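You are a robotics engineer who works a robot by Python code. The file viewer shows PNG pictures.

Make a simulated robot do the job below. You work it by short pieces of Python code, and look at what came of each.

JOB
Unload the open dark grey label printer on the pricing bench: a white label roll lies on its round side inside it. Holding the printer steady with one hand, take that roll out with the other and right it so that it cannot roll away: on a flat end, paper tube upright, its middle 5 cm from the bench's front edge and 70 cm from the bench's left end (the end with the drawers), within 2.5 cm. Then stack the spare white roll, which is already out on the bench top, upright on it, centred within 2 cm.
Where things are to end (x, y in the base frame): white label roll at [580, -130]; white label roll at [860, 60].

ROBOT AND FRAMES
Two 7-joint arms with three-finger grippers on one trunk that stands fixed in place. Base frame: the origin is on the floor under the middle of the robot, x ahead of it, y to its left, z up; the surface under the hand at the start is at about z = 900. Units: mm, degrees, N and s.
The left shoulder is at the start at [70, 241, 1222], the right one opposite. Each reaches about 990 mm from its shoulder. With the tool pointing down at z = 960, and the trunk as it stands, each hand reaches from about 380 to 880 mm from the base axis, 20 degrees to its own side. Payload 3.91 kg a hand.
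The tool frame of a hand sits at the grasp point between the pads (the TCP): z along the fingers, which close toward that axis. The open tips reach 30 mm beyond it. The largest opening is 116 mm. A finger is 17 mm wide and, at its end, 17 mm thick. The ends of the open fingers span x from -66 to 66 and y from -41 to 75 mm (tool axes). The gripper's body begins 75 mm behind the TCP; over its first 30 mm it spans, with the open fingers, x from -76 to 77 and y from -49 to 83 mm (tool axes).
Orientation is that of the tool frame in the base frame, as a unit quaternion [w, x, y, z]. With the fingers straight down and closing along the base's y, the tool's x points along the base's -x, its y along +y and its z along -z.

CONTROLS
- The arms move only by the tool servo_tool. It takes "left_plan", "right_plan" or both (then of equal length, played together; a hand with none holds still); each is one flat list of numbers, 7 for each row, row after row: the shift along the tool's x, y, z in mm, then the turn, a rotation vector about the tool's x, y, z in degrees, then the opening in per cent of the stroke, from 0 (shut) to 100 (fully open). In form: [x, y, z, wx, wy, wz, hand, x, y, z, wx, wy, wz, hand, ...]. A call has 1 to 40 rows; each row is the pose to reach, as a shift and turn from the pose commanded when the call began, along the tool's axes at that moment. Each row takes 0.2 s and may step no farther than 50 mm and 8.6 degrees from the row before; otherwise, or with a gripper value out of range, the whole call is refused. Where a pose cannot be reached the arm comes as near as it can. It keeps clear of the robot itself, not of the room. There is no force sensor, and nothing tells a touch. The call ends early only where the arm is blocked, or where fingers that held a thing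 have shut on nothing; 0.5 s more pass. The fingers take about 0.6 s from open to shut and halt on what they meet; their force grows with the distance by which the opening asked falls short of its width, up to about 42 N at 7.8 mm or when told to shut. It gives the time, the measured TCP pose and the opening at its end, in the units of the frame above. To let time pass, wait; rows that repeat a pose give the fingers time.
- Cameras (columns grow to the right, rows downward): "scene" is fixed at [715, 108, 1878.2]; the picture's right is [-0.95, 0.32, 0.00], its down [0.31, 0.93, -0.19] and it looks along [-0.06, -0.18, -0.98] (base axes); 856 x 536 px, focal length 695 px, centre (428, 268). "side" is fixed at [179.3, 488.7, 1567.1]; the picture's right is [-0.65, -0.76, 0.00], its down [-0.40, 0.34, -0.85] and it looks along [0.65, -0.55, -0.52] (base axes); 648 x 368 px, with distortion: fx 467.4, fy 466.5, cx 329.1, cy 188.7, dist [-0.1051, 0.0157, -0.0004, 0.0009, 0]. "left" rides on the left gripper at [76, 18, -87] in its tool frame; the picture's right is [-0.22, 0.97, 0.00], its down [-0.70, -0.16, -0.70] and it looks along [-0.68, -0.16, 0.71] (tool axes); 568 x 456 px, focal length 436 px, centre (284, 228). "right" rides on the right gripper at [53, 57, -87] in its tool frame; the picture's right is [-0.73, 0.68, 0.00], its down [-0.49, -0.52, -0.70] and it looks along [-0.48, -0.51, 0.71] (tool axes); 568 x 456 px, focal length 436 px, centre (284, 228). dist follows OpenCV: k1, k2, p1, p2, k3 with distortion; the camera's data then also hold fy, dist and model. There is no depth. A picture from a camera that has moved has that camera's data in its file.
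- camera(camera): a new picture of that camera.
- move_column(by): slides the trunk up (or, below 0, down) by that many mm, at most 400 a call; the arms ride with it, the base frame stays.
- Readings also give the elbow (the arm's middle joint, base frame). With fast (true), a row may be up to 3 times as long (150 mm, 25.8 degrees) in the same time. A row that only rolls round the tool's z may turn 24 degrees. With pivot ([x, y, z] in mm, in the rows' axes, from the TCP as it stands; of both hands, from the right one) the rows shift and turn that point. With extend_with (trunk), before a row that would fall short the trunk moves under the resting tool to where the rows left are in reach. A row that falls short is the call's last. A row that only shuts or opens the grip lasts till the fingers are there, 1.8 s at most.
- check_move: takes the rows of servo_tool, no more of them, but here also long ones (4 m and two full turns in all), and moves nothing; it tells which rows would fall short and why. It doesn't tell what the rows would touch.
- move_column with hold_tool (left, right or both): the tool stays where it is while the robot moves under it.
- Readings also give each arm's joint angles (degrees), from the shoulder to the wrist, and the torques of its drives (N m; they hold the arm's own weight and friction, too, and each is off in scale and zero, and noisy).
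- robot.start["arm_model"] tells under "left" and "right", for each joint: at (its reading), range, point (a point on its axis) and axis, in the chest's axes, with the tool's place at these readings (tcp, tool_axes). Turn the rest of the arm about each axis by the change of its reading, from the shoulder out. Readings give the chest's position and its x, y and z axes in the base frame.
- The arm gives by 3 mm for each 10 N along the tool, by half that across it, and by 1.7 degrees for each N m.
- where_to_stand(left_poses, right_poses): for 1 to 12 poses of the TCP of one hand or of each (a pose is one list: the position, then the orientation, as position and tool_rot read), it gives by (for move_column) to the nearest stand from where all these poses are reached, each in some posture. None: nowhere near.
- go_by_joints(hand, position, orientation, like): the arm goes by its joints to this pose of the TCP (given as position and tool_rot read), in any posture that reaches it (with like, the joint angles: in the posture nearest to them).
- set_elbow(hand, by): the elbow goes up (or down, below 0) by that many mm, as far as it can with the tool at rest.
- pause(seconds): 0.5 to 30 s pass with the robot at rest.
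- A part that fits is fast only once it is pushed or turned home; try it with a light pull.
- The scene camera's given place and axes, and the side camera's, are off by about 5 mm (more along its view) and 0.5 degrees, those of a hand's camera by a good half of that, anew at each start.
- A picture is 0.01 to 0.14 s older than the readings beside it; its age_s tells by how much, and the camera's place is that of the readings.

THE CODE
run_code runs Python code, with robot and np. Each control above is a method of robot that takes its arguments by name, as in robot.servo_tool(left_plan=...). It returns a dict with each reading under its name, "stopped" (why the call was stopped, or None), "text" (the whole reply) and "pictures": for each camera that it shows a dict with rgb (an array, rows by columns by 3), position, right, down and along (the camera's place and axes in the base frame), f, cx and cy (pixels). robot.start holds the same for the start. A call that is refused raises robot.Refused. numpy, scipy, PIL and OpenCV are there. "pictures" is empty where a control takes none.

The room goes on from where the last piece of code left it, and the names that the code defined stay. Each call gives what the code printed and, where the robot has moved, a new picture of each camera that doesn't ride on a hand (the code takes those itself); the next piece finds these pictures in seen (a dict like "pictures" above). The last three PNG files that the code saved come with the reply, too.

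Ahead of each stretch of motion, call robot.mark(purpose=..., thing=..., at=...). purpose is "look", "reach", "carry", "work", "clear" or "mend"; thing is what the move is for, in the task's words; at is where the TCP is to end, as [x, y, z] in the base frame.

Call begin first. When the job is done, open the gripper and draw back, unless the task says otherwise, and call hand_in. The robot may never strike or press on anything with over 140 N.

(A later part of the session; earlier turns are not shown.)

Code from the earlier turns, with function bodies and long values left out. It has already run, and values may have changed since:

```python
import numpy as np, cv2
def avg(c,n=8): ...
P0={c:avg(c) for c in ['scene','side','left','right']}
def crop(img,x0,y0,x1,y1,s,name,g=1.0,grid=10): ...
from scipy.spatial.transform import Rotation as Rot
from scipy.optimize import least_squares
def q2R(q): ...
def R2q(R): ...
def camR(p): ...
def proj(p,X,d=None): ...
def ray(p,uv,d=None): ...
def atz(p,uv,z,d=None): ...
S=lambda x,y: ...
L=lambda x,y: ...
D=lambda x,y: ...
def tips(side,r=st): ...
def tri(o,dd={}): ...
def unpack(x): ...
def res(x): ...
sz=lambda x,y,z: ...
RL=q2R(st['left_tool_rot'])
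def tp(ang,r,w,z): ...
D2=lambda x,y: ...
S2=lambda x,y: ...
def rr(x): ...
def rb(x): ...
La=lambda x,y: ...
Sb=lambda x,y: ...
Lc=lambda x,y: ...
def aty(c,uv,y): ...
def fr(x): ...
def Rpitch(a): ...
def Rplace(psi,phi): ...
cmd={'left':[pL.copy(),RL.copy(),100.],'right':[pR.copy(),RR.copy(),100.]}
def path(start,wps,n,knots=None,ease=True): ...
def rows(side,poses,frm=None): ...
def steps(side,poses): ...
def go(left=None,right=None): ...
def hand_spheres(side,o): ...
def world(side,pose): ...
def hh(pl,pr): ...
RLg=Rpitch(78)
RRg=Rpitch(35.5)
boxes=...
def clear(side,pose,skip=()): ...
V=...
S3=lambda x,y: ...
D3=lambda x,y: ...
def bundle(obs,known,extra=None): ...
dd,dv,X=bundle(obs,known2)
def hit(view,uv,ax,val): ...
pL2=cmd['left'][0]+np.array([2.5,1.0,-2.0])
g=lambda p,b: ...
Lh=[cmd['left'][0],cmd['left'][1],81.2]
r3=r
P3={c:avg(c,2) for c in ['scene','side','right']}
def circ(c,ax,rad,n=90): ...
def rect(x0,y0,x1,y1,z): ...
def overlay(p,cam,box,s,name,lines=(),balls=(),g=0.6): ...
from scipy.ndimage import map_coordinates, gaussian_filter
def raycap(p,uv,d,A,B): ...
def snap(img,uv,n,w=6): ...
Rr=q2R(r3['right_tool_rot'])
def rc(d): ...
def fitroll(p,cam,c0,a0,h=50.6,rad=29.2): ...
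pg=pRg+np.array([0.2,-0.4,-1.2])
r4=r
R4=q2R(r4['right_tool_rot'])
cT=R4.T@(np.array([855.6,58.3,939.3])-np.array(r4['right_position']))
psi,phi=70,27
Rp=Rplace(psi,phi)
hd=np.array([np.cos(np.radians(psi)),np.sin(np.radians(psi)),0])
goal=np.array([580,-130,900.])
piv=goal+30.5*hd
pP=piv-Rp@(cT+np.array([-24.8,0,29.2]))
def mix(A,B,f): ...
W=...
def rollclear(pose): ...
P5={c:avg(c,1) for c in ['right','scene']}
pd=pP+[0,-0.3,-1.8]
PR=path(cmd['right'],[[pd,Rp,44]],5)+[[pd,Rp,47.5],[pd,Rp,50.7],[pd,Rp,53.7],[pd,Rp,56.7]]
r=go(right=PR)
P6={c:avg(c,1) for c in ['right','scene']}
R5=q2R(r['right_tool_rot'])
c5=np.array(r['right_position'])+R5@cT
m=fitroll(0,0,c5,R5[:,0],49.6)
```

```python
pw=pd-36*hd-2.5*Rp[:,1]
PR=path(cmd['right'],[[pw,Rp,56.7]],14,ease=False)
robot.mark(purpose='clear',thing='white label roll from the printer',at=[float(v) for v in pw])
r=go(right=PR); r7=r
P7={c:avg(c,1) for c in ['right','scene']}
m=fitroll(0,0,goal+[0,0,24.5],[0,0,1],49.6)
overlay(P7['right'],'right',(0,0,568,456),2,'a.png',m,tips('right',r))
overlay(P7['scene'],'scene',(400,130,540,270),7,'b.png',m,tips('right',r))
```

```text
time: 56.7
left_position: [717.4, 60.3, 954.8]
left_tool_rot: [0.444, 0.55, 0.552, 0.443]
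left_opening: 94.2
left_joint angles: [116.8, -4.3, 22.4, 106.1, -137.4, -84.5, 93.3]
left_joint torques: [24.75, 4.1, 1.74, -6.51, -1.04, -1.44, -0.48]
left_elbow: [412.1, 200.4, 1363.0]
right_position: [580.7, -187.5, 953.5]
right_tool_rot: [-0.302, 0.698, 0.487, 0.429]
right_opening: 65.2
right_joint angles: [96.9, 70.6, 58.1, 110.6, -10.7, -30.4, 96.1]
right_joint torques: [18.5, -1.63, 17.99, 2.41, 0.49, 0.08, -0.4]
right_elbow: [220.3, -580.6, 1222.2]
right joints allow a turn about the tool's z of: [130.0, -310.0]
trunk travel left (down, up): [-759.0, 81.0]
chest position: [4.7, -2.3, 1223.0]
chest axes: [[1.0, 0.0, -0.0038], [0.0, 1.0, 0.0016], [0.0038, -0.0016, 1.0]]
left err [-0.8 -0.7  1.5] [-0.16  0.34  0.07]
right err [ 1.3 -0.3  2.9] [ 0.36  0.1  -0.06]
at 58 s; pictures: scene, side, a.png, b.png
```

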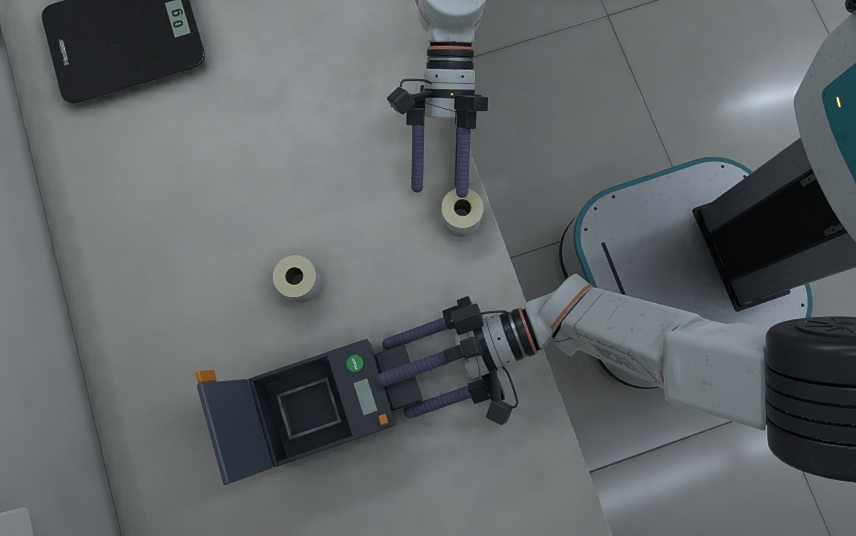

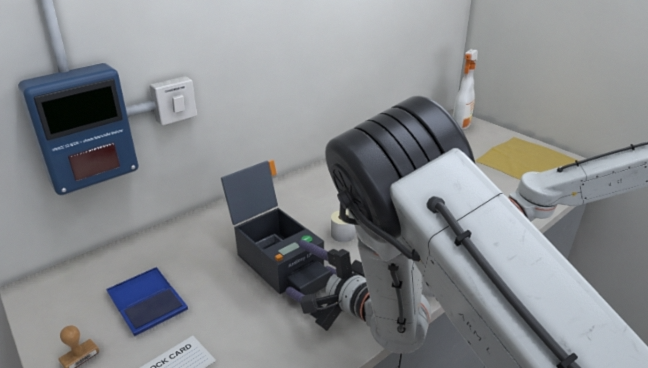

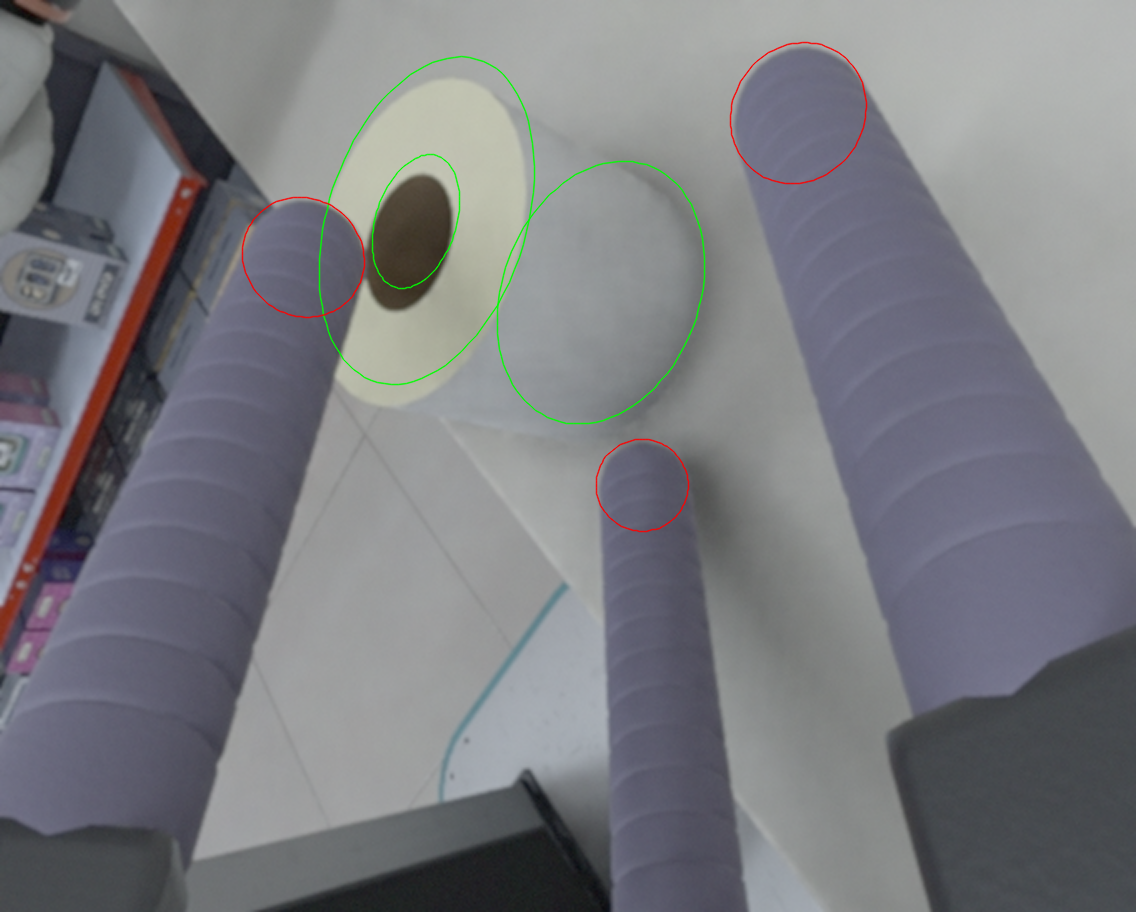

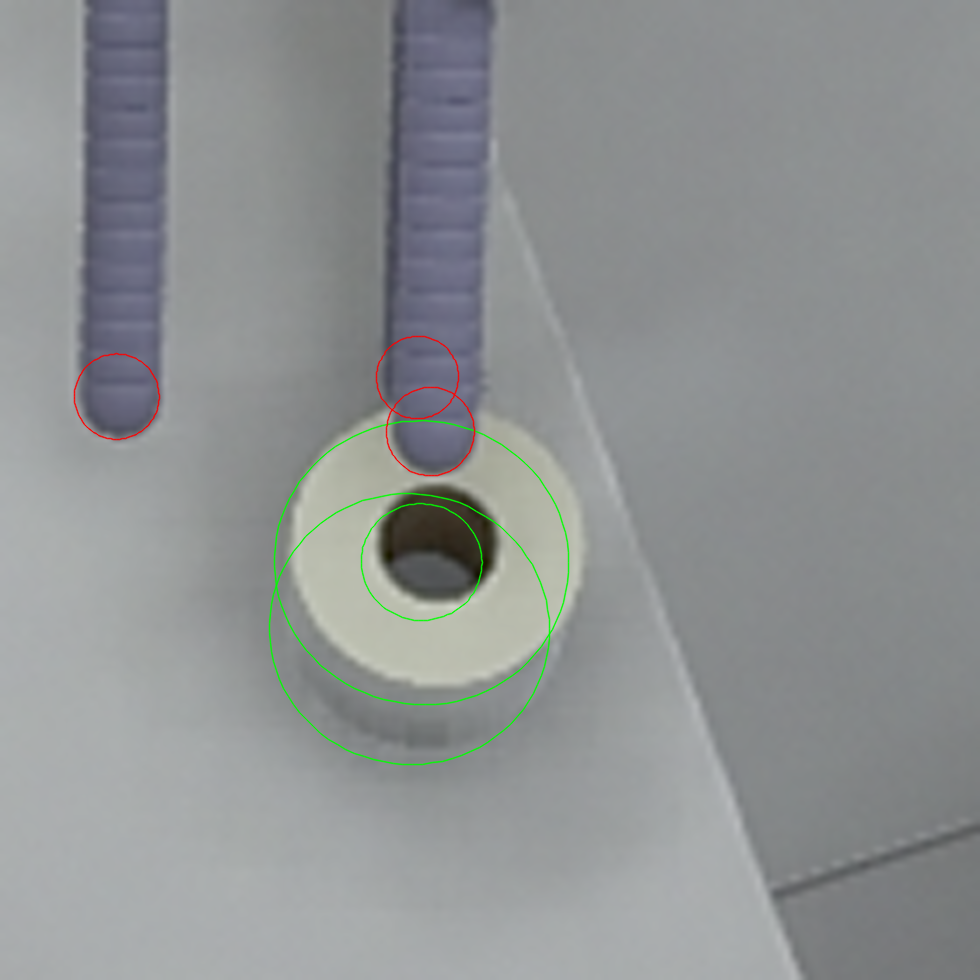

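```python
cA=atz(P7['right'],(410/2,237/2),949.3,dd['right']); cB=atz(P7['scene'],(400+438/7,130+543/7),949.3,dd['scene']); print(cA,cB)
def Rdown(yaw,tilt=0,tdir=10):
    R=Rot.from_euler('z',yaw,degrees=True).as_matrix()@Rpitch(0)
    t=np.radians(tdir); return Rot.from_rotvec(np.radians(tilt)*np.array([np.sin(t),-np.cos(t),0])).as_matrix()@R
sp=np.array([824.4,-114.7,932.])
def toSpare(Rs,ps,o=74):
    return path(cmd['right'],[[pw-14*hd+[8,0,30],Rp,56.7],[np.array([660,-195,1040.]),mix(Rp,Rs,.4),66],[ps-Rs[:,2]*85+[-8,-4,0],Rs,o],[ps-Rs[:,2]*50,Rs,o],[ps,Rs,o]],28,knots=[0,.1,.36,.76,.86,1])
for tilt in(0,2,3,4,6):
    Rs=Rdown(10,tilt); ps=sp-Rs[:,2]*6
    PR=toSpare(Rs,ps)
    print(tilt,Rs[:,2].round(3),steps('right',PR),robot.check_move(right_plan=rows('right',PR))['text'])
    print('   ',robot.where_to_stand(right_poses=[[float(v) for v in list(ps)+R2q(Rs)]])['text'])
```

```text
[ 577.47614994 -131.2976242   949.3       ] [ 575.56828704 -132.52856708  949.3       ]
0 [ 0.  0. -1.] (np.float64(26.814918019037602), np.float64(6.735390600882066)) every row is in reach
    by: None
2 [ 0.034  0.006 -0.999] (np.float64(26.076979705879403), np.float64(6.691262001367781)) every row is in reach
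    by: None
3 [ 0.052  0.009 -0.999] (np.float64(25.71330718662116), np.float64(6.670974314425595)) every row is in reach
    by: None
4 [ 0.069  0.012 -0.998] (np.float64(25.353330038725456), np.float64(6.651885898490911)) every row is in reach
    by: None
6 [ 0.103  0.018 -0.995] (np.float64(24.644943482156393), np.float64(6.6173482938677)) every row is in reach
    by: None
at 62 s; pictures: scene, side
```

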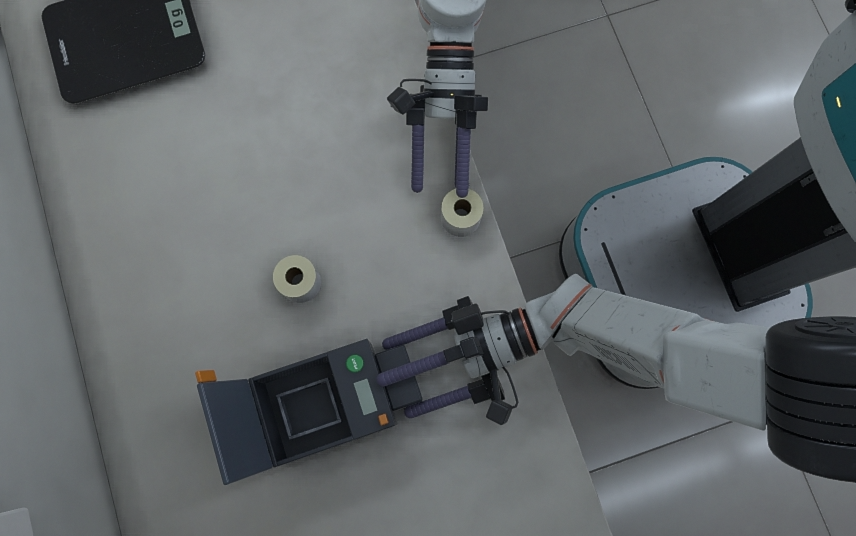

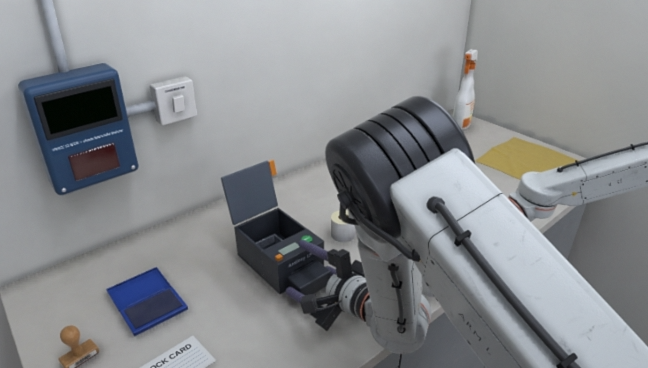

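```python
boxes['roll1']=([547,-162,900],[607,-102,950])
Rs=Rdown(10,3); ps=sp-Rs[:,2]*6
PR=toSpare(Rs,ps,76)
def cylclear(side,pose,c,top=949.5):
    A,ra=world(side,pose); dr=np.maximum(np.linalg.norm(A[:,:2]-c[:2],axis=1)-29.3,0); dz=np.maximum(A[:,2]-top,0)
    return round(float((np.hypot(dr,dz)-ra).min()),1)
cR=[(clear('right',p,('spare','roll1'))[0],cylclear('right',p,cA),cylclear('right',p,sp)) for p in PR]; print(cR)
pLe=np.array([645,175,1040.])
PL=[[pL2,RLg,86],[pL2,RLg,98]]+path([pL2,RLg,98],[[pL2-RLg[:,2]*48+[0,0,6],RLg,100],[pLe,mix(RLg,RL,.2),100]],11)
cl=[clear('left',p) for p in PL]; print(cl,steps('left',PL))
t=robot.check_move(left_plan=rows('left',PL))['text']; print(t)
if 'every row' in t and min(c[0] for c in cl[1:])>4 and min(min(c) for c in cR)>2:
    robot.mark(purpose='clear',thing='label printer',at=[float(v) for v in pLe])
    r=go(left=PL)
    if r['stopped'] is None:
        robot.mark(purpose='reach',thing='spare white roll',at=[float(v) for v in ps])
        r=go(right=PR); r8=r
        P8={c:avg(c,1) for c in ['right','side']}
        m=fitroll(0,0,np.array([824.4,-114.7,924.3]),[0,0,1],49)
        overlay(P8['right'],'right',(0,0,568,456),2,'a.png',m,tips('right',r))
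        overlay(P8['side'],'side',(280,140,420,270),7,'b.png',m,tips('right',r))
```

```text
[(4.1, 13.2, 173.9), (9.5, 16.0, 174.7), (16.3, 19.4, 175.5), (24.1, 22.2, 176.2), (32.5, 22.9, 175.9), (42.0, 23.1, 173.0), (52.6, 26.6, 167.0), (63.8, 35.4, 158.5), (74.4, 47.9, 148.4), (82.9, 62.0, 137.4), (87.5, 74.7, 125.7), (88.5, 85.6, 111.8), (89.8, 98.5, 95.1), (91.5, 111.2, 78.4), (93.4, 123.5, 65.6), (94.9, 137.7, 59.4), (93.3, 152.1, 55.9), (83.9, 164.7, 52.1), (76.4, 174.1, 48.6), (67.5, 179.3, 44.4), (58.9, 181.0, 32.2), (52.5, 181.7, 20.7), (45.2, 182.0, 15.4), (34.3, 182.1, 14.5), (24.9, 182.1, 14.5), (17.0, 182.0, 14.4), (10.9, 180.3, 14.1), (6.6, 178.9, 13.9)]
[(2.1, 'nose'), (8.1, 'nose'), (8.3, 'nose'), (9.1, 'nose'), (18.7, 'nose'), (26.3, 'nose'), (30.6, 'nose'), (37.9, 'nose'), (47.3, 'nose'), (56.9, 'nose'), (65.8, 'nose'), (73.2, 'nose'), (78.8, 'nose')] (np.float64(25.4062431949966), np.float64(4.462408134407418))
every row is in reach
time: 67.6
left_position: [644.3, 173.2, 1041.9]
left_tool_rot: [0.38, 0.466, 0.704, 0.378]
left_opening: 113.2
left_joint angles: [137.9, 12.9, 23.7, 127.6, -126.7, -74.0, 90.0]
left_joint torques: [19.76, 0.65, 2.94, -7.02, -0.98, -1.59, -0.37]
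left_elbow: [335.1, 312.8, 1471.9]
right_position: [580.7, -187.3, 953.5]
right_tool_rot: [-0.302, 0.698, 0.487, 0.429]
right_opening: 65.2
right_joint angles: [96.7, 70.6, 58.2, 110.5, -10.6, -30.5, 96.0]
right_joint torques: [18.86, -1.88, 17.71, 2.64, 0.24, 0.21, -0.29]
right_elbow: [220.3, -580.6, 1222.2]
left joints allow a turn about the tool's z of: [80.0, -170.0]
trunk travel left (down, up): [-759.0, 81.0]
chest position: [4.9, -0.5, 1222.9]
chest axes: [[1.0, -0.0001, -0.0035], [0.0001, 1.0, 0.0008], [0.0035, -0.0008, 1.0]]
left err [-0.7 -1.8  1.9] [-0.28 -0.09  0.09]
right err [ 1.3 -0.1  2.9] [ 0.36  0.1  -0.06]
time: 73.6
left_position: [644.4, 174.5, 1041.1]
left_tool_rot: [0.379, 0.466, 0.704, 0.379]
left_opening: 113.2
left_joint angles: [138.1, 12.9, 23.7, 127.9, -126.5, -74.3, 90.1]
left_joint torques: [20.6, 1.44, 2.76, -6.63, -1.07, -1.56, -0.36]
left_elbow: [333.5, 312.4, 1472.4]
right_position: [824.9, -112.5, 940.8]
right_tool_rot: [0.017, 0.643, 0.765, 0.019]
right_opening: 88.5
right_joint angles: [97.4, 0.8, 42.9, 30.3, -20.1, -85.8, 125.3]
right_joint torques: [35.22, 0.04, 6.94, -11.44, -0.39, 0.17, -0.33]
right_elbow: [440.0, -224.1, 1245.1]
right joints allow a turn about the tool's z of: [50.0, -300.0]
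trunk travel left (down, up): [-759.0, 81.0]
chest position: [6.1, 1.1, 1221.4]
chest axes: [[1.0, 0.0, -0.0051], [0.0, 1.0, -0.0004], [0.0051, 0.0004, 1.0]]
left err [-0.6 -0.5  1.1] [-0.15 -0.07  0.18]
right err [0.8 2.3 2.8] [-0.1   0.06 -0.1 ]
at 74 s; pictures: scene, side, a.png, b.png
```

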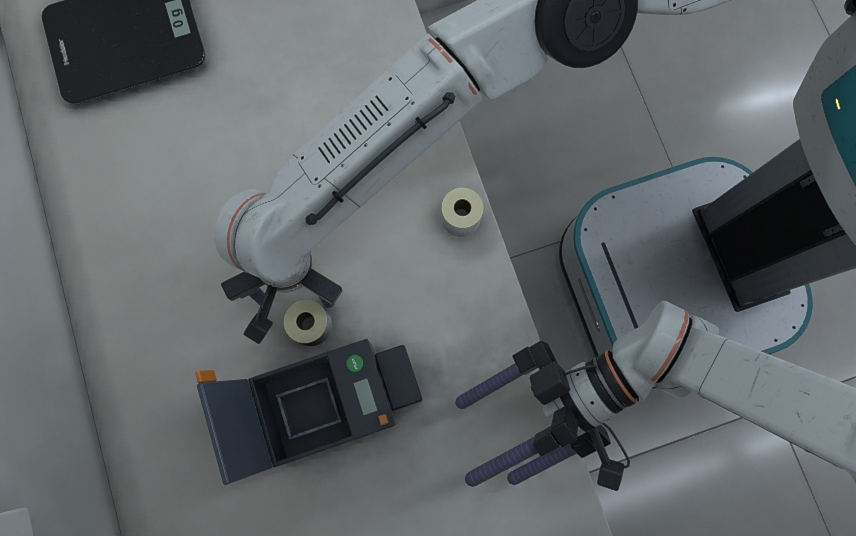

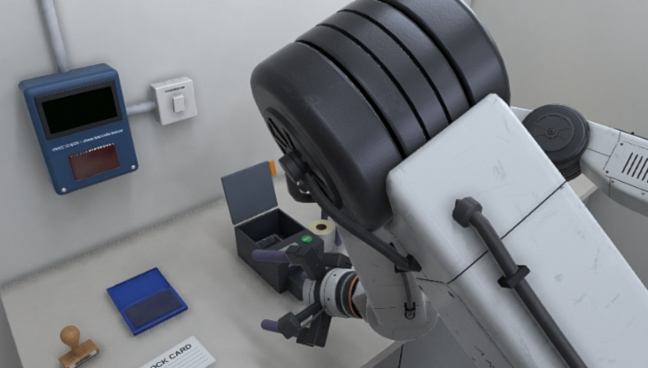

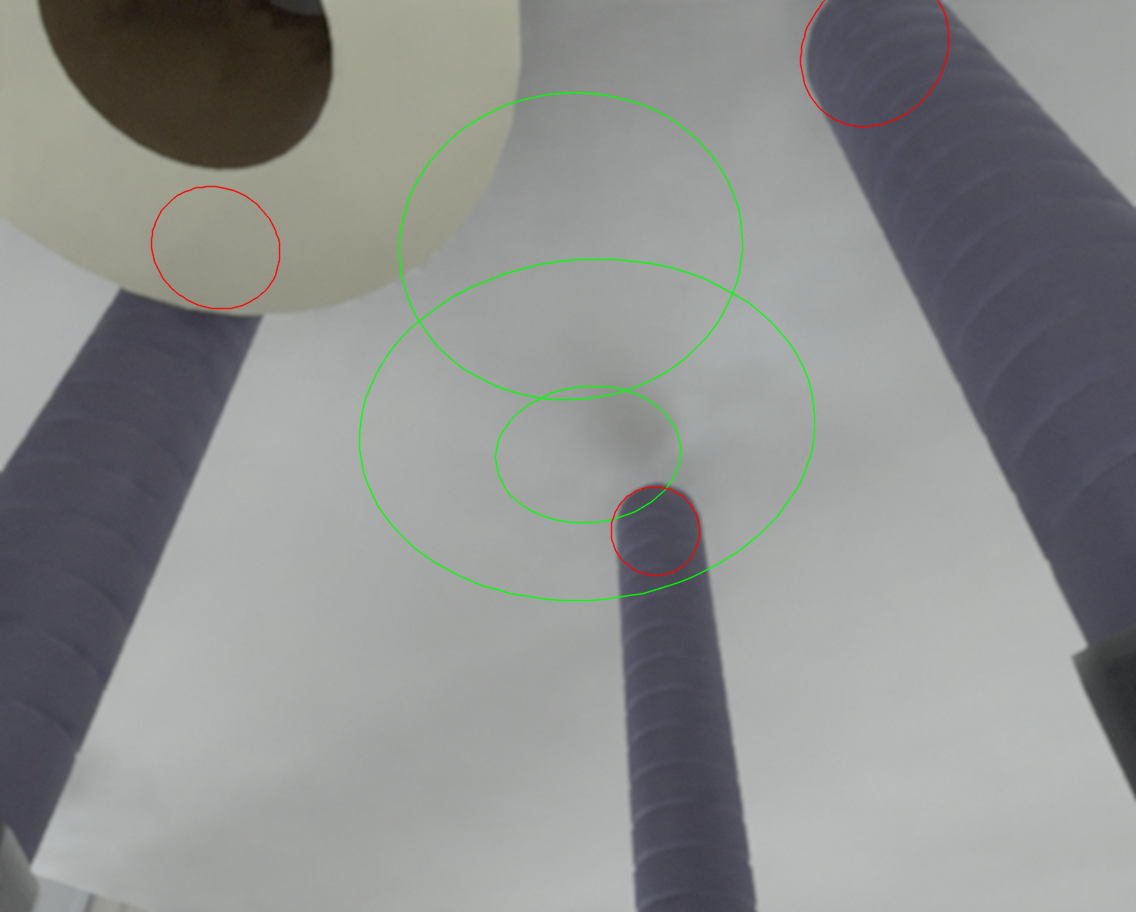

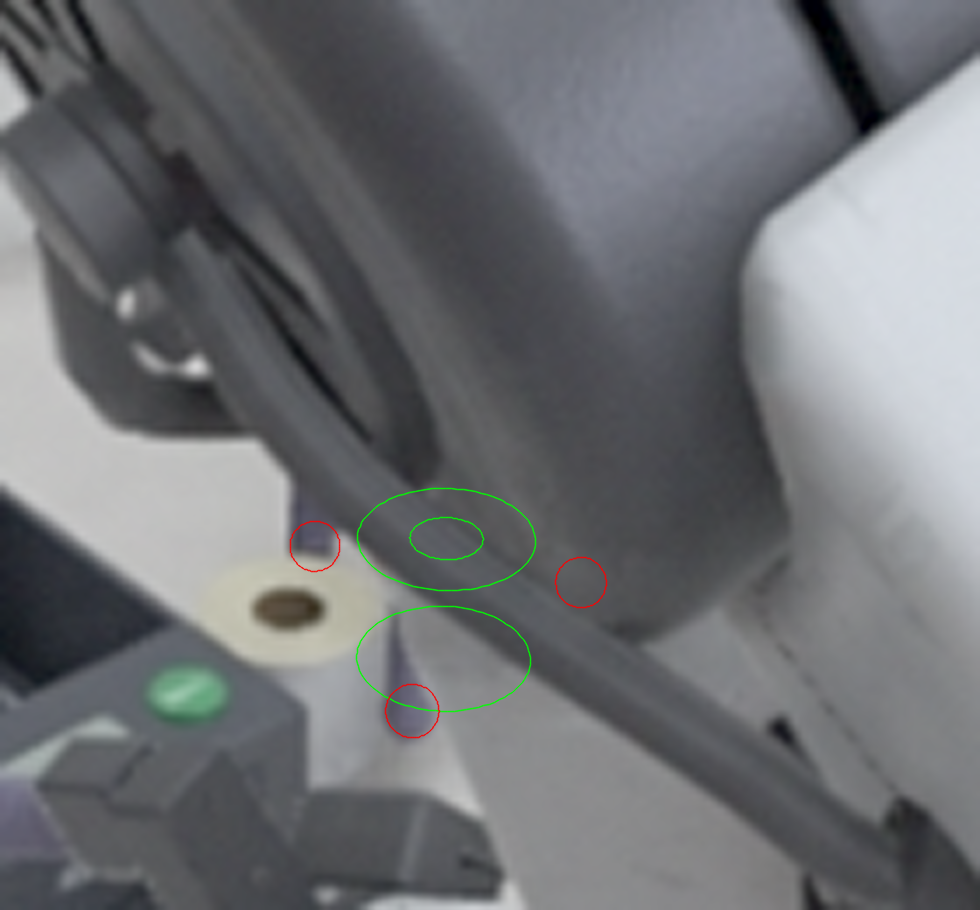

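```python
P9={c:avg(c,2) for c in ['right','side','scene','left']}
V['right9']=(P9['right'],'right')
o=[('scene',(305.5,321.5)),('side',(280+289/7,140+609/7))]
Y=tri(o,dd); print(Y, tips('right',r8))
m=fitroll(0,0,np.array([Y[0],Y[1],924.3]),[0,0,1],49)+[rect(755.6,2.7,914.3,117.3,979.7)]
overlay(P9['scene'],'scene',(210,250,390,390),6,'a.png',m,tips('right',r8))
overlay(P9['left'],'left',(0,0,568,456),2,'b.png',m,tips('right',r8))
overlay(P9['right'],'right',(0,0,568,456),2,'c.png',m[:3],tips('right',r8))
print(cv2.phaseCorrelate(g(P0['scene'],(340,345,425,435)),g(P9['scene'],(340,345,425,435))))
```

```text
[827.90977413 -50.35093655 948.3214657 ] [[ 877.8812073  -103.28141023  922.01644932]
 [ 807.89313105 -161.87893349  918.05577356]
 [ 792.1815006   -71.87442578  917.91168384]]
((0.29408908751842233, -0.40468620055395377), 0.9906556649855626)
at 74 s; pictures: a.png, b.png, c.png
```

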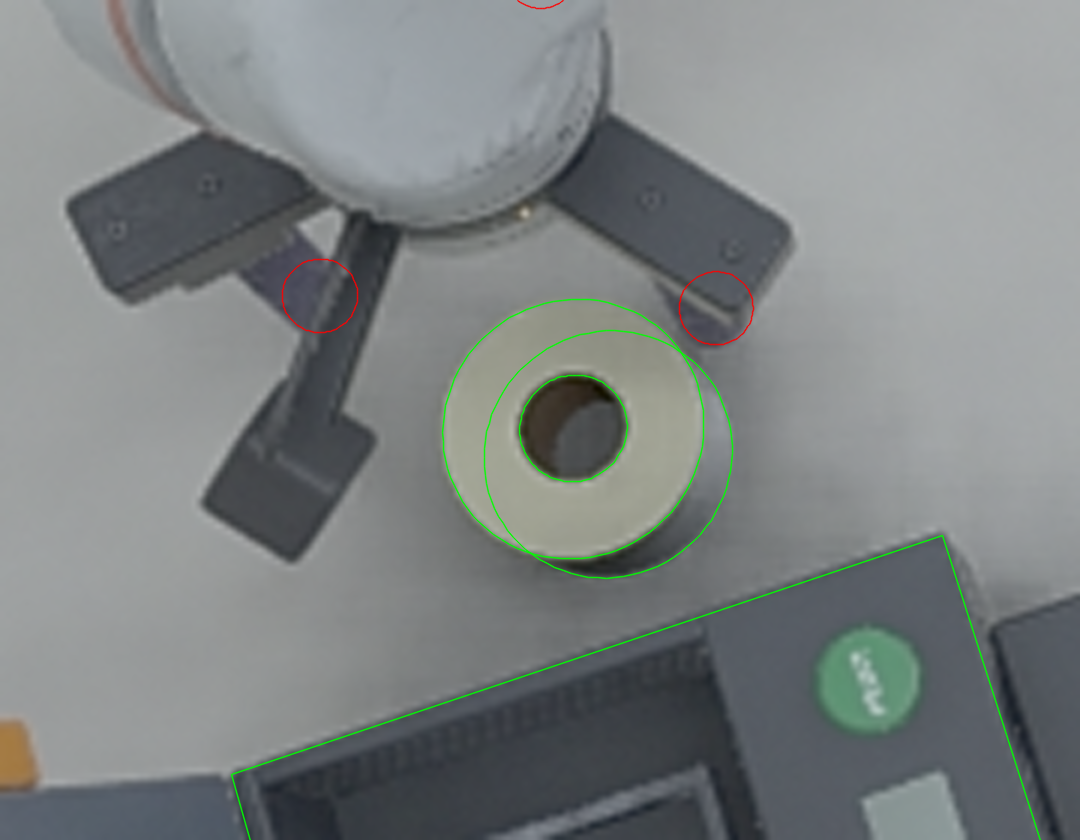

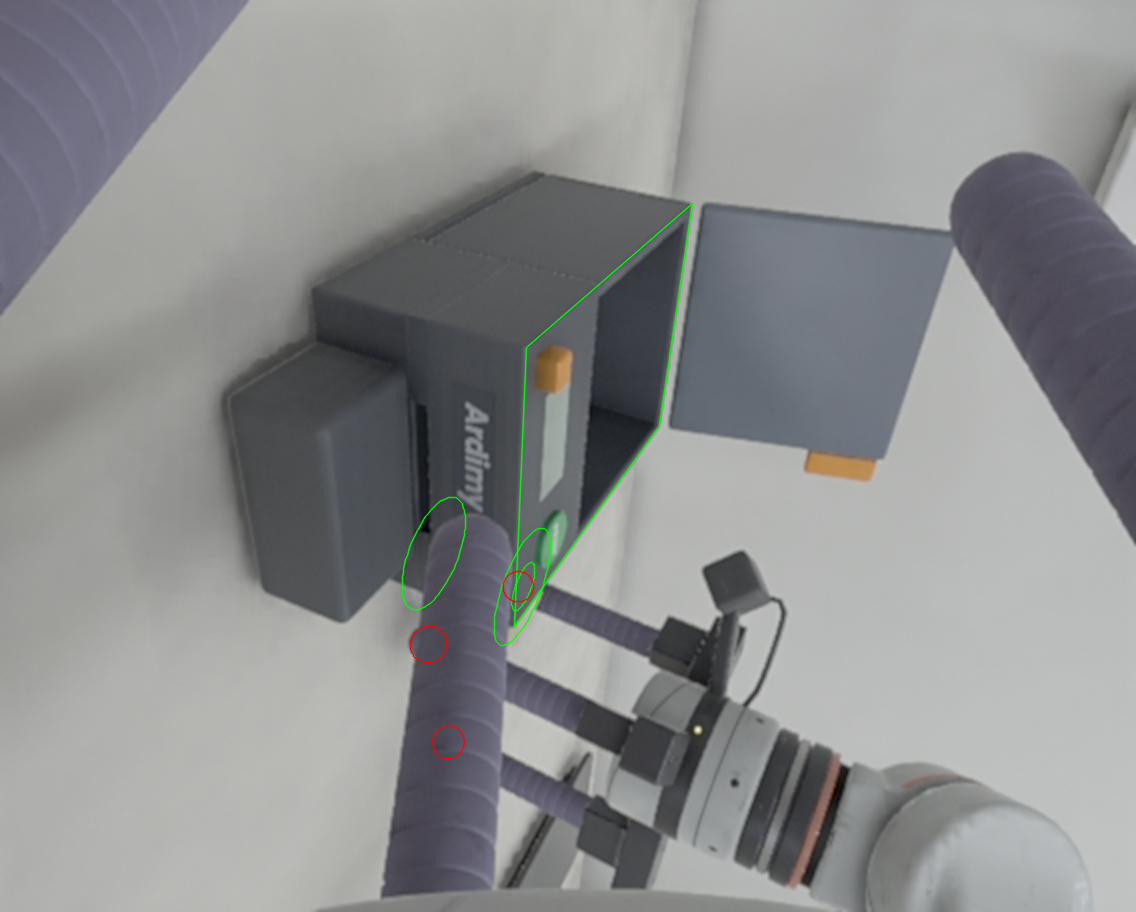

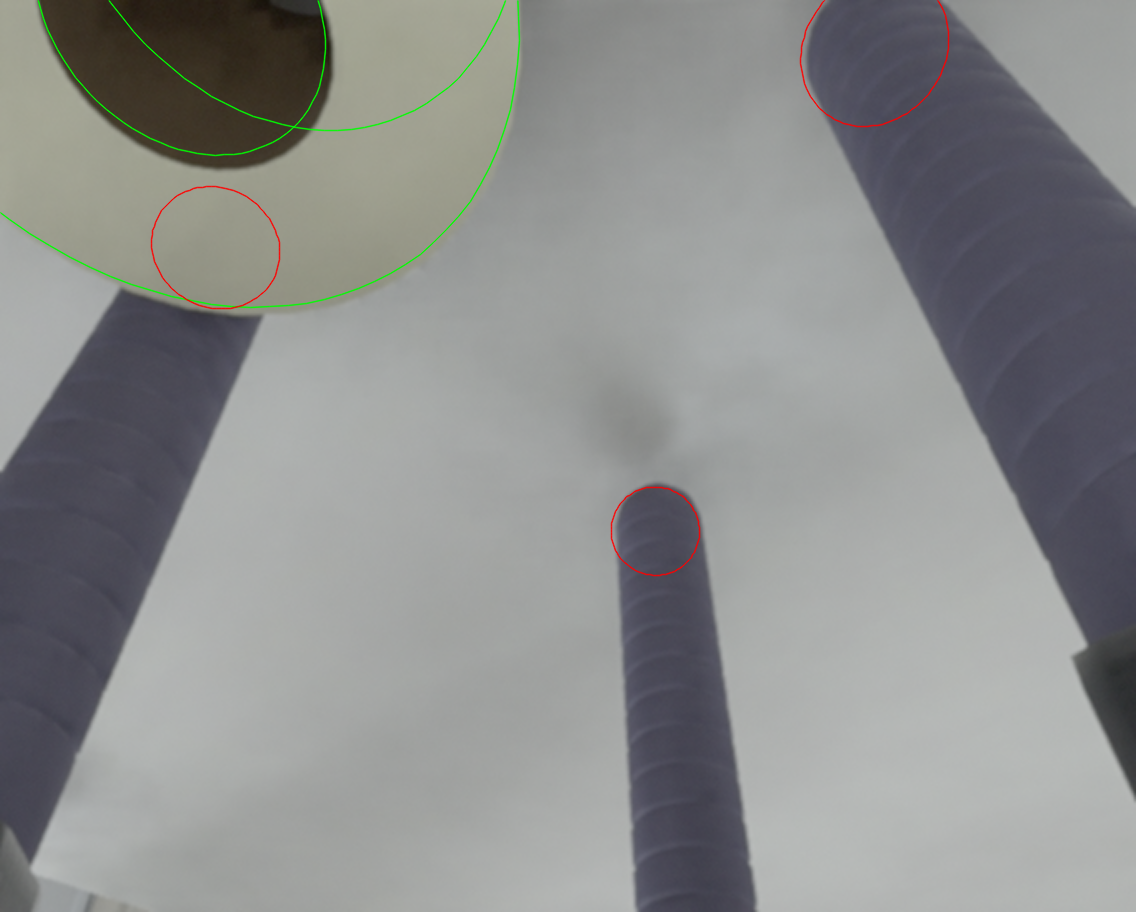

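```python
sp2=np.array([827.6,-50.8,932.])
Rs2=Rdown(22,7.5,14); ps2=sp2-Rs2[:,2]*6
pa=ps2-Rs2[:,2]*58
PR=path(cmd['right'],[[ps+[-6,-4,35],Rs,76],[ps+[-9,3,60],mix(Rs,Rs2,.2),76],[pa,Rs2,76]],13,knots=[0,.25,.48,1])
PD=path([pa,Rs2,76],[[ps2,Rs2,76]],8)
cR=[(clear('right',p,('spare',)),cylclear('right',p,sp2)) for p in PR+PD]; print(cR)
sh=np.array([71.4,-239.8,1221.6]); print([round(np.linalg.norm(p[0]-225*p[1][:,2]-sh)) for p in [cmd['right']]+PR+PD])
t=robot.check_move(right_plan=rows('right',PR+PD))['text']; print(t)
if 'every row' in t and min(min(c[0][0],c[1]) for c in cR)>3:
    robot.mark(purpose='mend',thing='spare white roll',at=[float(v) for v in pa])
    r=go(right=PR); r9=r
    PA={c:avg(c,1) for c in ['right','side']}
    m=fitroll(0,0,np.array([sp2[0],sp2[1],924.3]),[0,0,1],49)
    overlay(PA['right'],'right',(0,0,568,456),2,'a.png',m,tips('right',r))
```

```text
[((11.6, 'bench'), 6.7), ((19.7, 'bench'), 8.8), ((29.9, 'bench'), 10.8), ((41.2, 'bench'), 12.5), ((54.6, 'bench'), 17.4), ((62.1, 'lid17'), 24.5), ((62.7, 'deck'), 24.2), ((55.3, 'deck'), 22.8), ((45.9, 'deck'), 21.7), ((35.7, 'deck'), 21.5), ((25.9, 'deck'), 22.3), ((18.1, 'deck'), 23.8), ((13.2, 'deck'), 25.1), ((13.1, 'deck'), 22.7), ((12.9, 'deck'), 19.0), ((12.6, 'deck'), 14.9), ((12.3, 'deck'), 12.8), ((12.0, 'deck'), 12.8), ((11.7, 'deck'), 12.8), ((7.6, 'bench'), 12.8), ((3.9, 'bench'), 12.8)]
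[754, 752, 750, 747, 745, 743, 740, 739, 738, 738, 739, 740, 741, 742, 742, 743, 745, 746, 748, 750, 751, 752]
every row is in reach
time: 77.4
left_position: [644.1, 174.4, 1041.4]
left_tool_rot: [0.38, 0.466, 0.704, 0.378]
left_opening: 113.2
left_joint angles: [138.2, 12.9, 23.7, 127.9, -126.5, -74.2, 90.1]
left_joint torques: [19.7, 1.35, 2.75, -7.17, -1.0, -1.43, -0.39]
left_elbow: [333.5, 312.4, 1472.4]
right_position: [819.9, -52.3, 995.6]
right_tool_rot: [0.043, 0.558, 0.827, 0.046]
right_opening: 88.5
right_joint angles: [104.2, -0.1, 46.3, 38.7, -24.5, -82.5, 120.1]
right_joint torques: [35.16, 2.0, 8.93, -10.8, -0.35, 0.17, -0.35]
right_elbow: [431.2, -215.6, 1287.3]
right joints allow a turn about the tool's z of: [60.0, -300.0]
trunk travel left (down, up): [-759.0, 81.0]
chest position: [5.7, 1.1, 1221.2]
chest axes: [[1.0, 0.0, -0.0048], [0.0, 1.0, -0.0003], [0.0048, 0.0003, 1.0]]
left err [-0.9 -0.6  1.4] [-0.28 -0.09  0.09]
right err [0.4 0.5 0.1] [-0.2   0.24 -0.03]
at 77 s; pictures: scene, side, a.png
```

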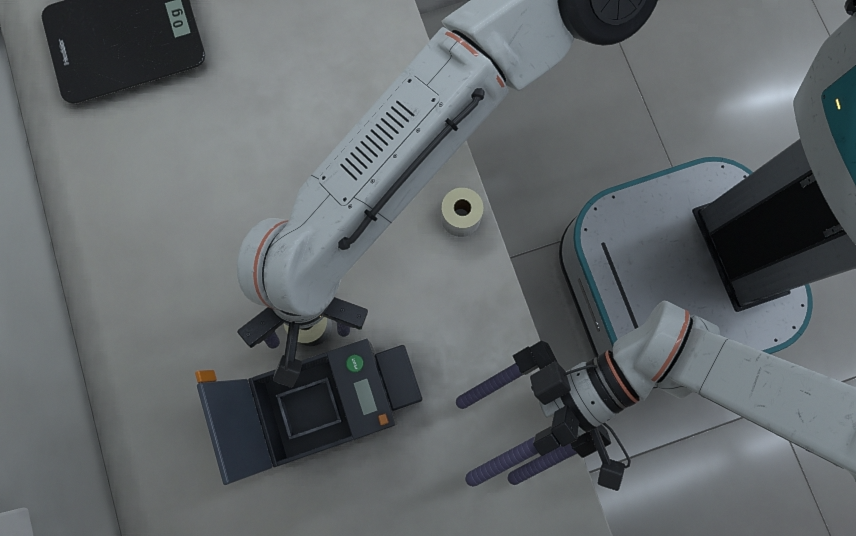

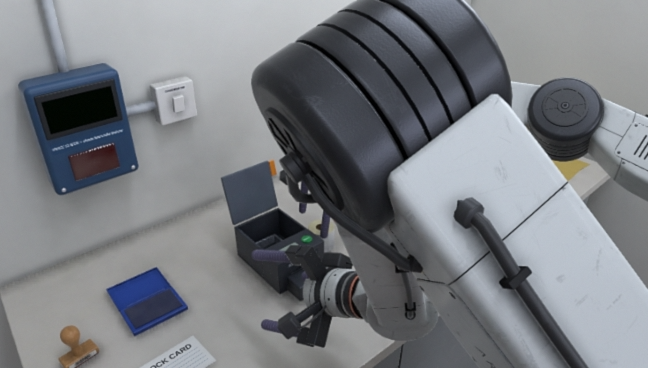

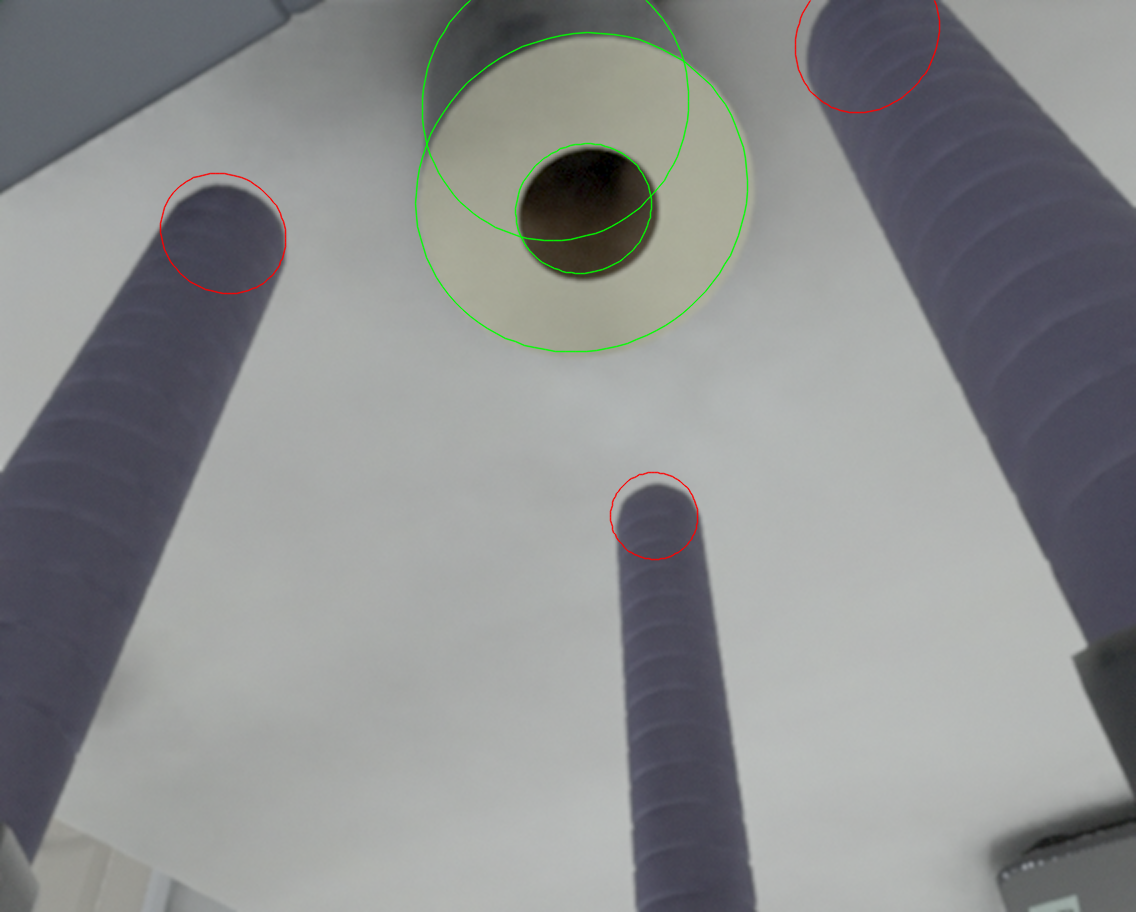

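```python
pg2=ps2+[0,-1.2,2.0]
PD=path(cmd['right'],[[pg2,Rs2,76]],8)+[[pg2,Rs2,64],[pg2,Rs2,55],[pg2,Rs2,50],[pg2,Rs2,45]]
robot.mark(purpose='reach',thing='spare white roll',at=[float(v) for v in pg2])
r=go(right=PD); r10=r
PB={c:avg(c,1) for c in ['right']}
overlay(PB['right'],'right',(0,0,568,456),2,'a.png',m,tips('right',r))
```

```text
time: 81.9
left_position: [644.2, 174.4, 1041.3]
left_tool_rot: [0.38, 0.466, 0.704, 0.378]
left_opening: 113.2
left_joint angles: [137.8, 13.3, 24.0, 127.9, -126.5, -74.6, 89.9]
left_joint torques: [20.53, 1.2, 2.87, -6.76, -1.06, -1.45, -0.38]
left_elbow: [334.6, 315.0, 1471.2]
right_position: [825.0, -52.3, 941.4]
right_tool_rot: [0.044, 0.558, 0.828, 0.046]
right_opening: 58.1
right_joint angles: [97.7, -1.5, 47.4, 33.8, -28.3, -79.6, 117.9]
right_joint torques: [34.66, 0.53, 8.37, -9.53, -0.21, 0.27, -0.29]
right_elbow: [437.5, -206.3, 1249.3]
right joints allow a turn about the tool's z of: [60.0, -290.0]
trunk travel left (down, up): [-759.0, 81.0]
chest position: [5.1, 0.6, 1221.0]
chest axes: [[1.0, -0.0001, -0.0048], [0.0001, 1.0, -0.0004], [0.0048, 0.0004, 1.0]]
left err [-0.8 -0.6  1.3] [-0.28 -0.09  0.09]
right err [-1.8 -0.1  1.5] [-0.27  0.15  0.03]
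at 82 s; pictures: scene, side, a.png
```

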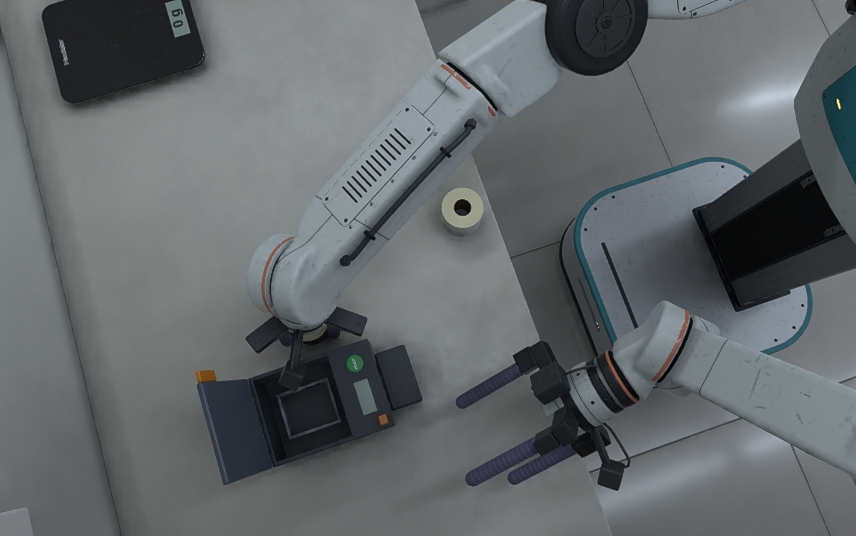

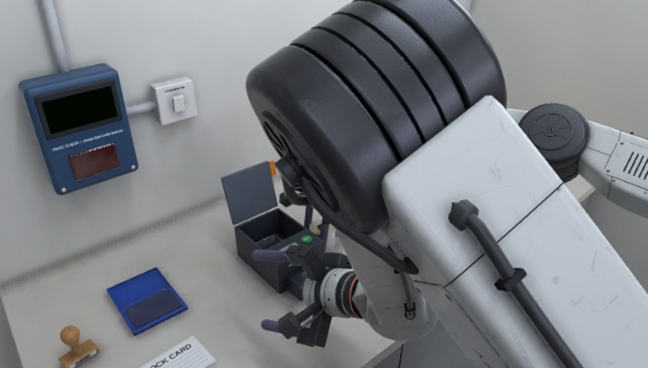

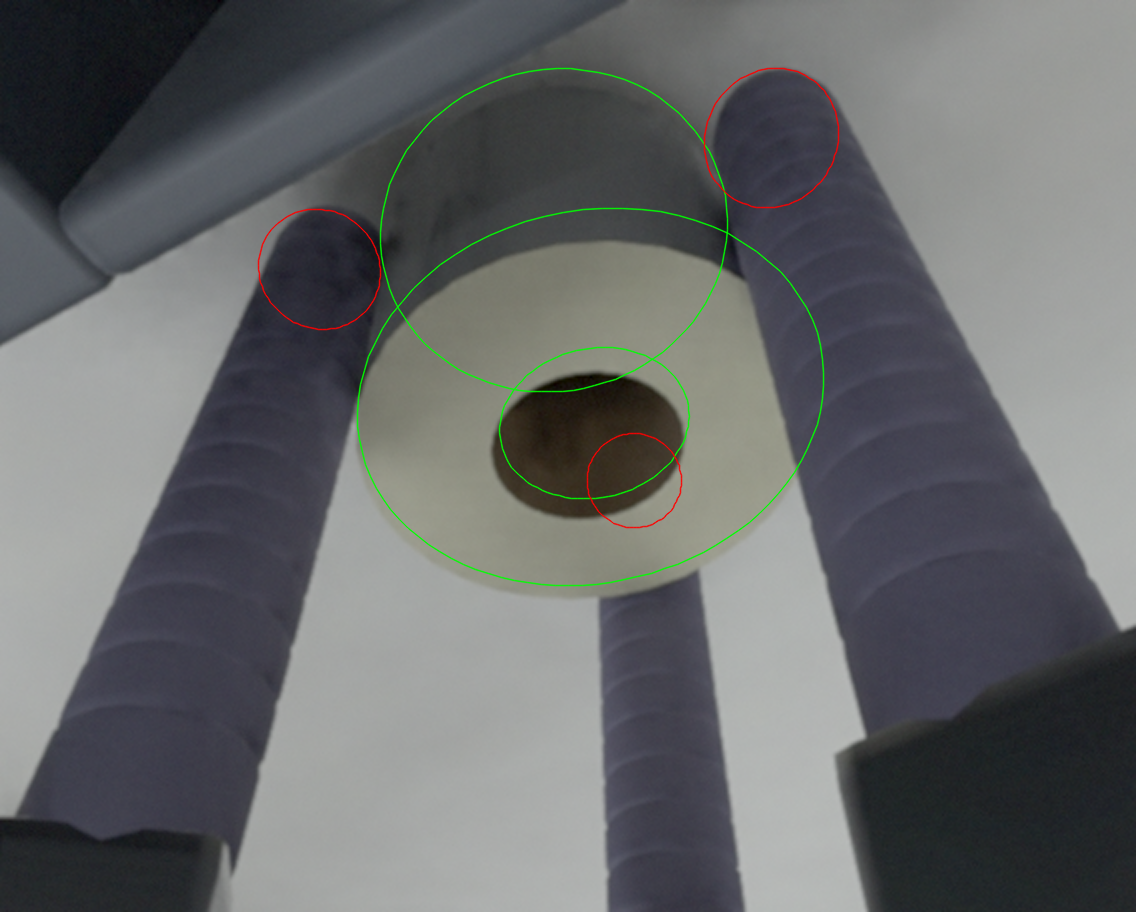

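```python
p3=np.array(r3['right_position'])
camT={'position':Rr.T@(P3['right']['position']-p3),**{k:Rr.T@P3['right'][k] for k in('right','down','along')},'f':435.6,'cx':284.,'cy':228.}
def inhand(rgb,name):
    im=gaussian_filter(rgb.astype(float),(0.8,0.8,0)); lum=im.mean(2)
    yel=(im[...,1]-im[...,2])/(lum+1)
    face=((yel>0.09)&(lum>45)).astype(np.uint8)
    n,lab,stt,_=cv2.connectedComponentsWithStats(face); k=lab[165,290]
    cs,hi=cv2.findContours((lab==k).astype(np.uint8),cv2.RETR_CCOMP,cv2.CHAIN_APPROX_NONE)
    cs=sorted(cs,key=len)[::-1]; outer=cs[0][::6,0]+.5; inner=cs[1][::4,0]+.5
    outer=outer[outer[:,0]<355]
    c0=inner.mean(0)
    sn=lambda Q:np.array([snap(im,q,(q-c0)/np.linalg.norm(q-c0),2.5)[0] for q in Q])
    outer,inner=sn(outer),sn(inner)
    ro=[ray(camT,q,dd['right']) for q in outer]; ri=[ray(camT,q,dd['right']) for q in inner]
    def f(x):
        c=x[:3]; n=np.array([x[3],x[4],-1]); n/=np.linalg.norm(n)
        d_=lambda p,v:np.linalg.norm(p+v*((c-p)@n)/(v@n)-c)
        return [d_(*q)-29.2 for q in ro]+[d_(*q)-x[5] for q in ri]
    s=least_squares(f,[0,0,-10,0,0,12],loss='soft_l1',f_scale=.2); x=s.x
    n=np.array([x[3],x[4],-1]); n/=np.linalg.norm(n); print('top',x[:3].round(1),'tilt',np.degrees(x[3:5]).round(1),'hole',x[5].round(1),'res',np.median(abs(s.fun)).round(2))
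    overlay({**camT,'rgb':rgb},'right',(0,0,568,456),2,name,fitroll(0,0,x[:3]-n*24.6,n,49.2))
    return x[:3],n
topT,nT=inhand(PB['right']['rgb'],'a.png')
R10=q2R(r10['right_tool_rot']); print(np.array(r10['right_position'])+R10@topT,R10@nT,np.degrees(R10.T@[0,0,1]))
```

```text
top [-0.2  0.8 -9.9] tilt [-0.6  5.2] hole 12.3 res 0.06
[824.5199516  -52.43088436 951.33209662] [-0.03727163 -0.00226708  0.9993026 ] [ -1.23223131   7.17084441 -56.83191838]
at 82 s; pictures: a.png
```

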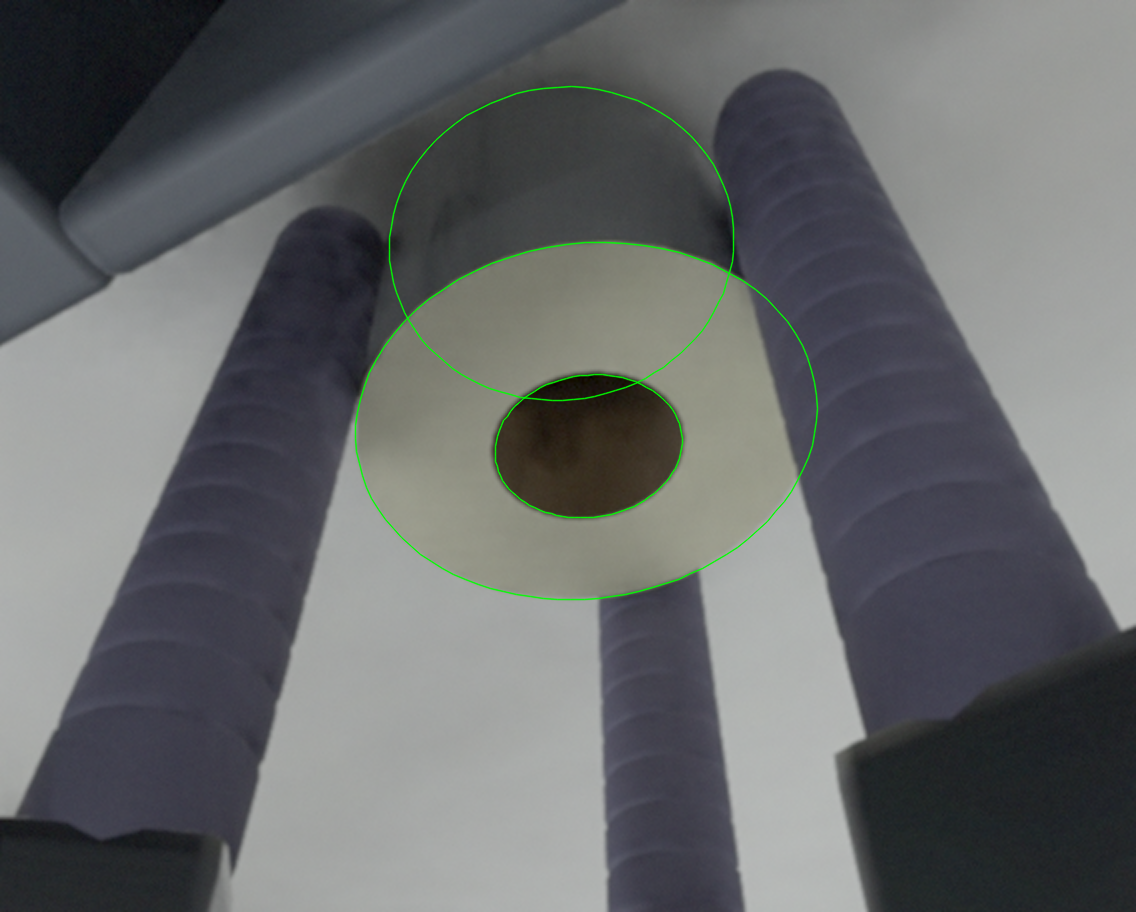

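```python
c1=np.array([577.0,-131.6,949.3])
def level(R,nT):
    n=R@nT; ax=np.cross(n,[0,0,1]); return Rot.from_rotvec(ax/np.linalg.norm(ax)*np.arcsin(np.linalg.norm(ax))).as_matrix()@R
Rk=level(Rs2,nT); pk=c1+[0,0,49.3]-Rk@topT; print(pk)
PR=path(cmd['right'],[[pg2+[-10,-8,35],Rs2,45],[np.array([745,-92,1028.]),mix(Rs2,Rk,.4),45],[pk+[22,5,40],Rk,45],[pk+[0,0,18],Rk,45]],20,knots=[0,.13,.4,.88,1])
print(steps('right',PR),min(clear('right',p,('spare','roll1')) for p in PR),min(cylclear('right',p,c1) for p in PR),min(hh(cmd['left'],p) for p in PR))
t=robot.check_move(right_plan=rows('right',PR))['text']; print(t)
if 'every row' in t:
    robot.mark(purpose='carry',thing='spare white roll',at=[float(v) for v in pk])
    r=go(right=PR); r11=r
    PC={c:avg(c,1) for c in ['right','left']}
    topT,nT=inhand(PC['right']['rgb'],'a.png')
    R11=q2R(r['right_tool_rot']); top=np.array(r['right_position'])+R11@topT; print(top,R11@nT)
    m=fitroll(0,0,c1-[0,0,24.6],[0,0,1],49.2)
    overlay(PC['right'],'right',(0,0,568,456),2,'b.png',m)
    overlay(PC['left'],'left',(0,0,568,456),2,'c.png',m+fitroll(0,0,top-24.6*R11@nT,R11@nT,49.2))
```

```text
[ 577.1095941  -131.49172409  988.65664112]
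(np.float64(24.863959288711605), np.float64(0.28762813515213137)) (12.6, 'bench') 25.7 116.27679974661814
every row is in reach
time: 86.9
left_position: [644.2, 174.8, 1041.5]
left_tool_rot: [0.38, 0.466, 0.703, 0.38]
left_opening: 113.2
left_joint angles: [137.8, 13.3, 24.0, 127.7, -126.6, -74.5, 89.8]
left_joint torques: [20.0, 1.1, 2.85, -6.99, -1.01, -1.49, -0.39]
left_elbow: [337.4, 314.8, 1469.7]
right_position: [576.1, -130.0, 1007.8]
right_tool_rot: [0.029, 0.559, 0.828, 0.036]
right_opening: 58.1
right_joint angles: [134.1, 26.2, 37.5, 109.5, -44.3, -59.7, 140.3]
right_joint torques: [24.36, -1.85, 13.5, -7.87, -0.58, 0.25, -0.22]
right_elbow: [333.4, -387.7, 1440.6]
right joints allow a turn about the tool's z of: [90.0, -340.0]
trunk travel left (down, up): [-759.0, 81.0]
chest position: [4.9, 0.1, 1222.5]
chest axes: [[1.0, 0.0, -0.0042], [0.0, 1.0, 0.0002], [0.0042, -0.0002, 1.0]]
left err [-0.8 -0.2  1.5] [-0.08 -0.24  0.12]
right err [-1.   1.5  1.1] [ 0.14 -0.07 -0.03]
top [-0.3  0.6 -9.7] tilt [-0.6  5.4] hole 12.3 res 0.07
[ 575.86936421 -130.33381991 1017.52757488] [ 0.00214686 -0.00254361  0.99999446]
at 87 s; pictures: scene, side, a.png, b.png, c.png
```

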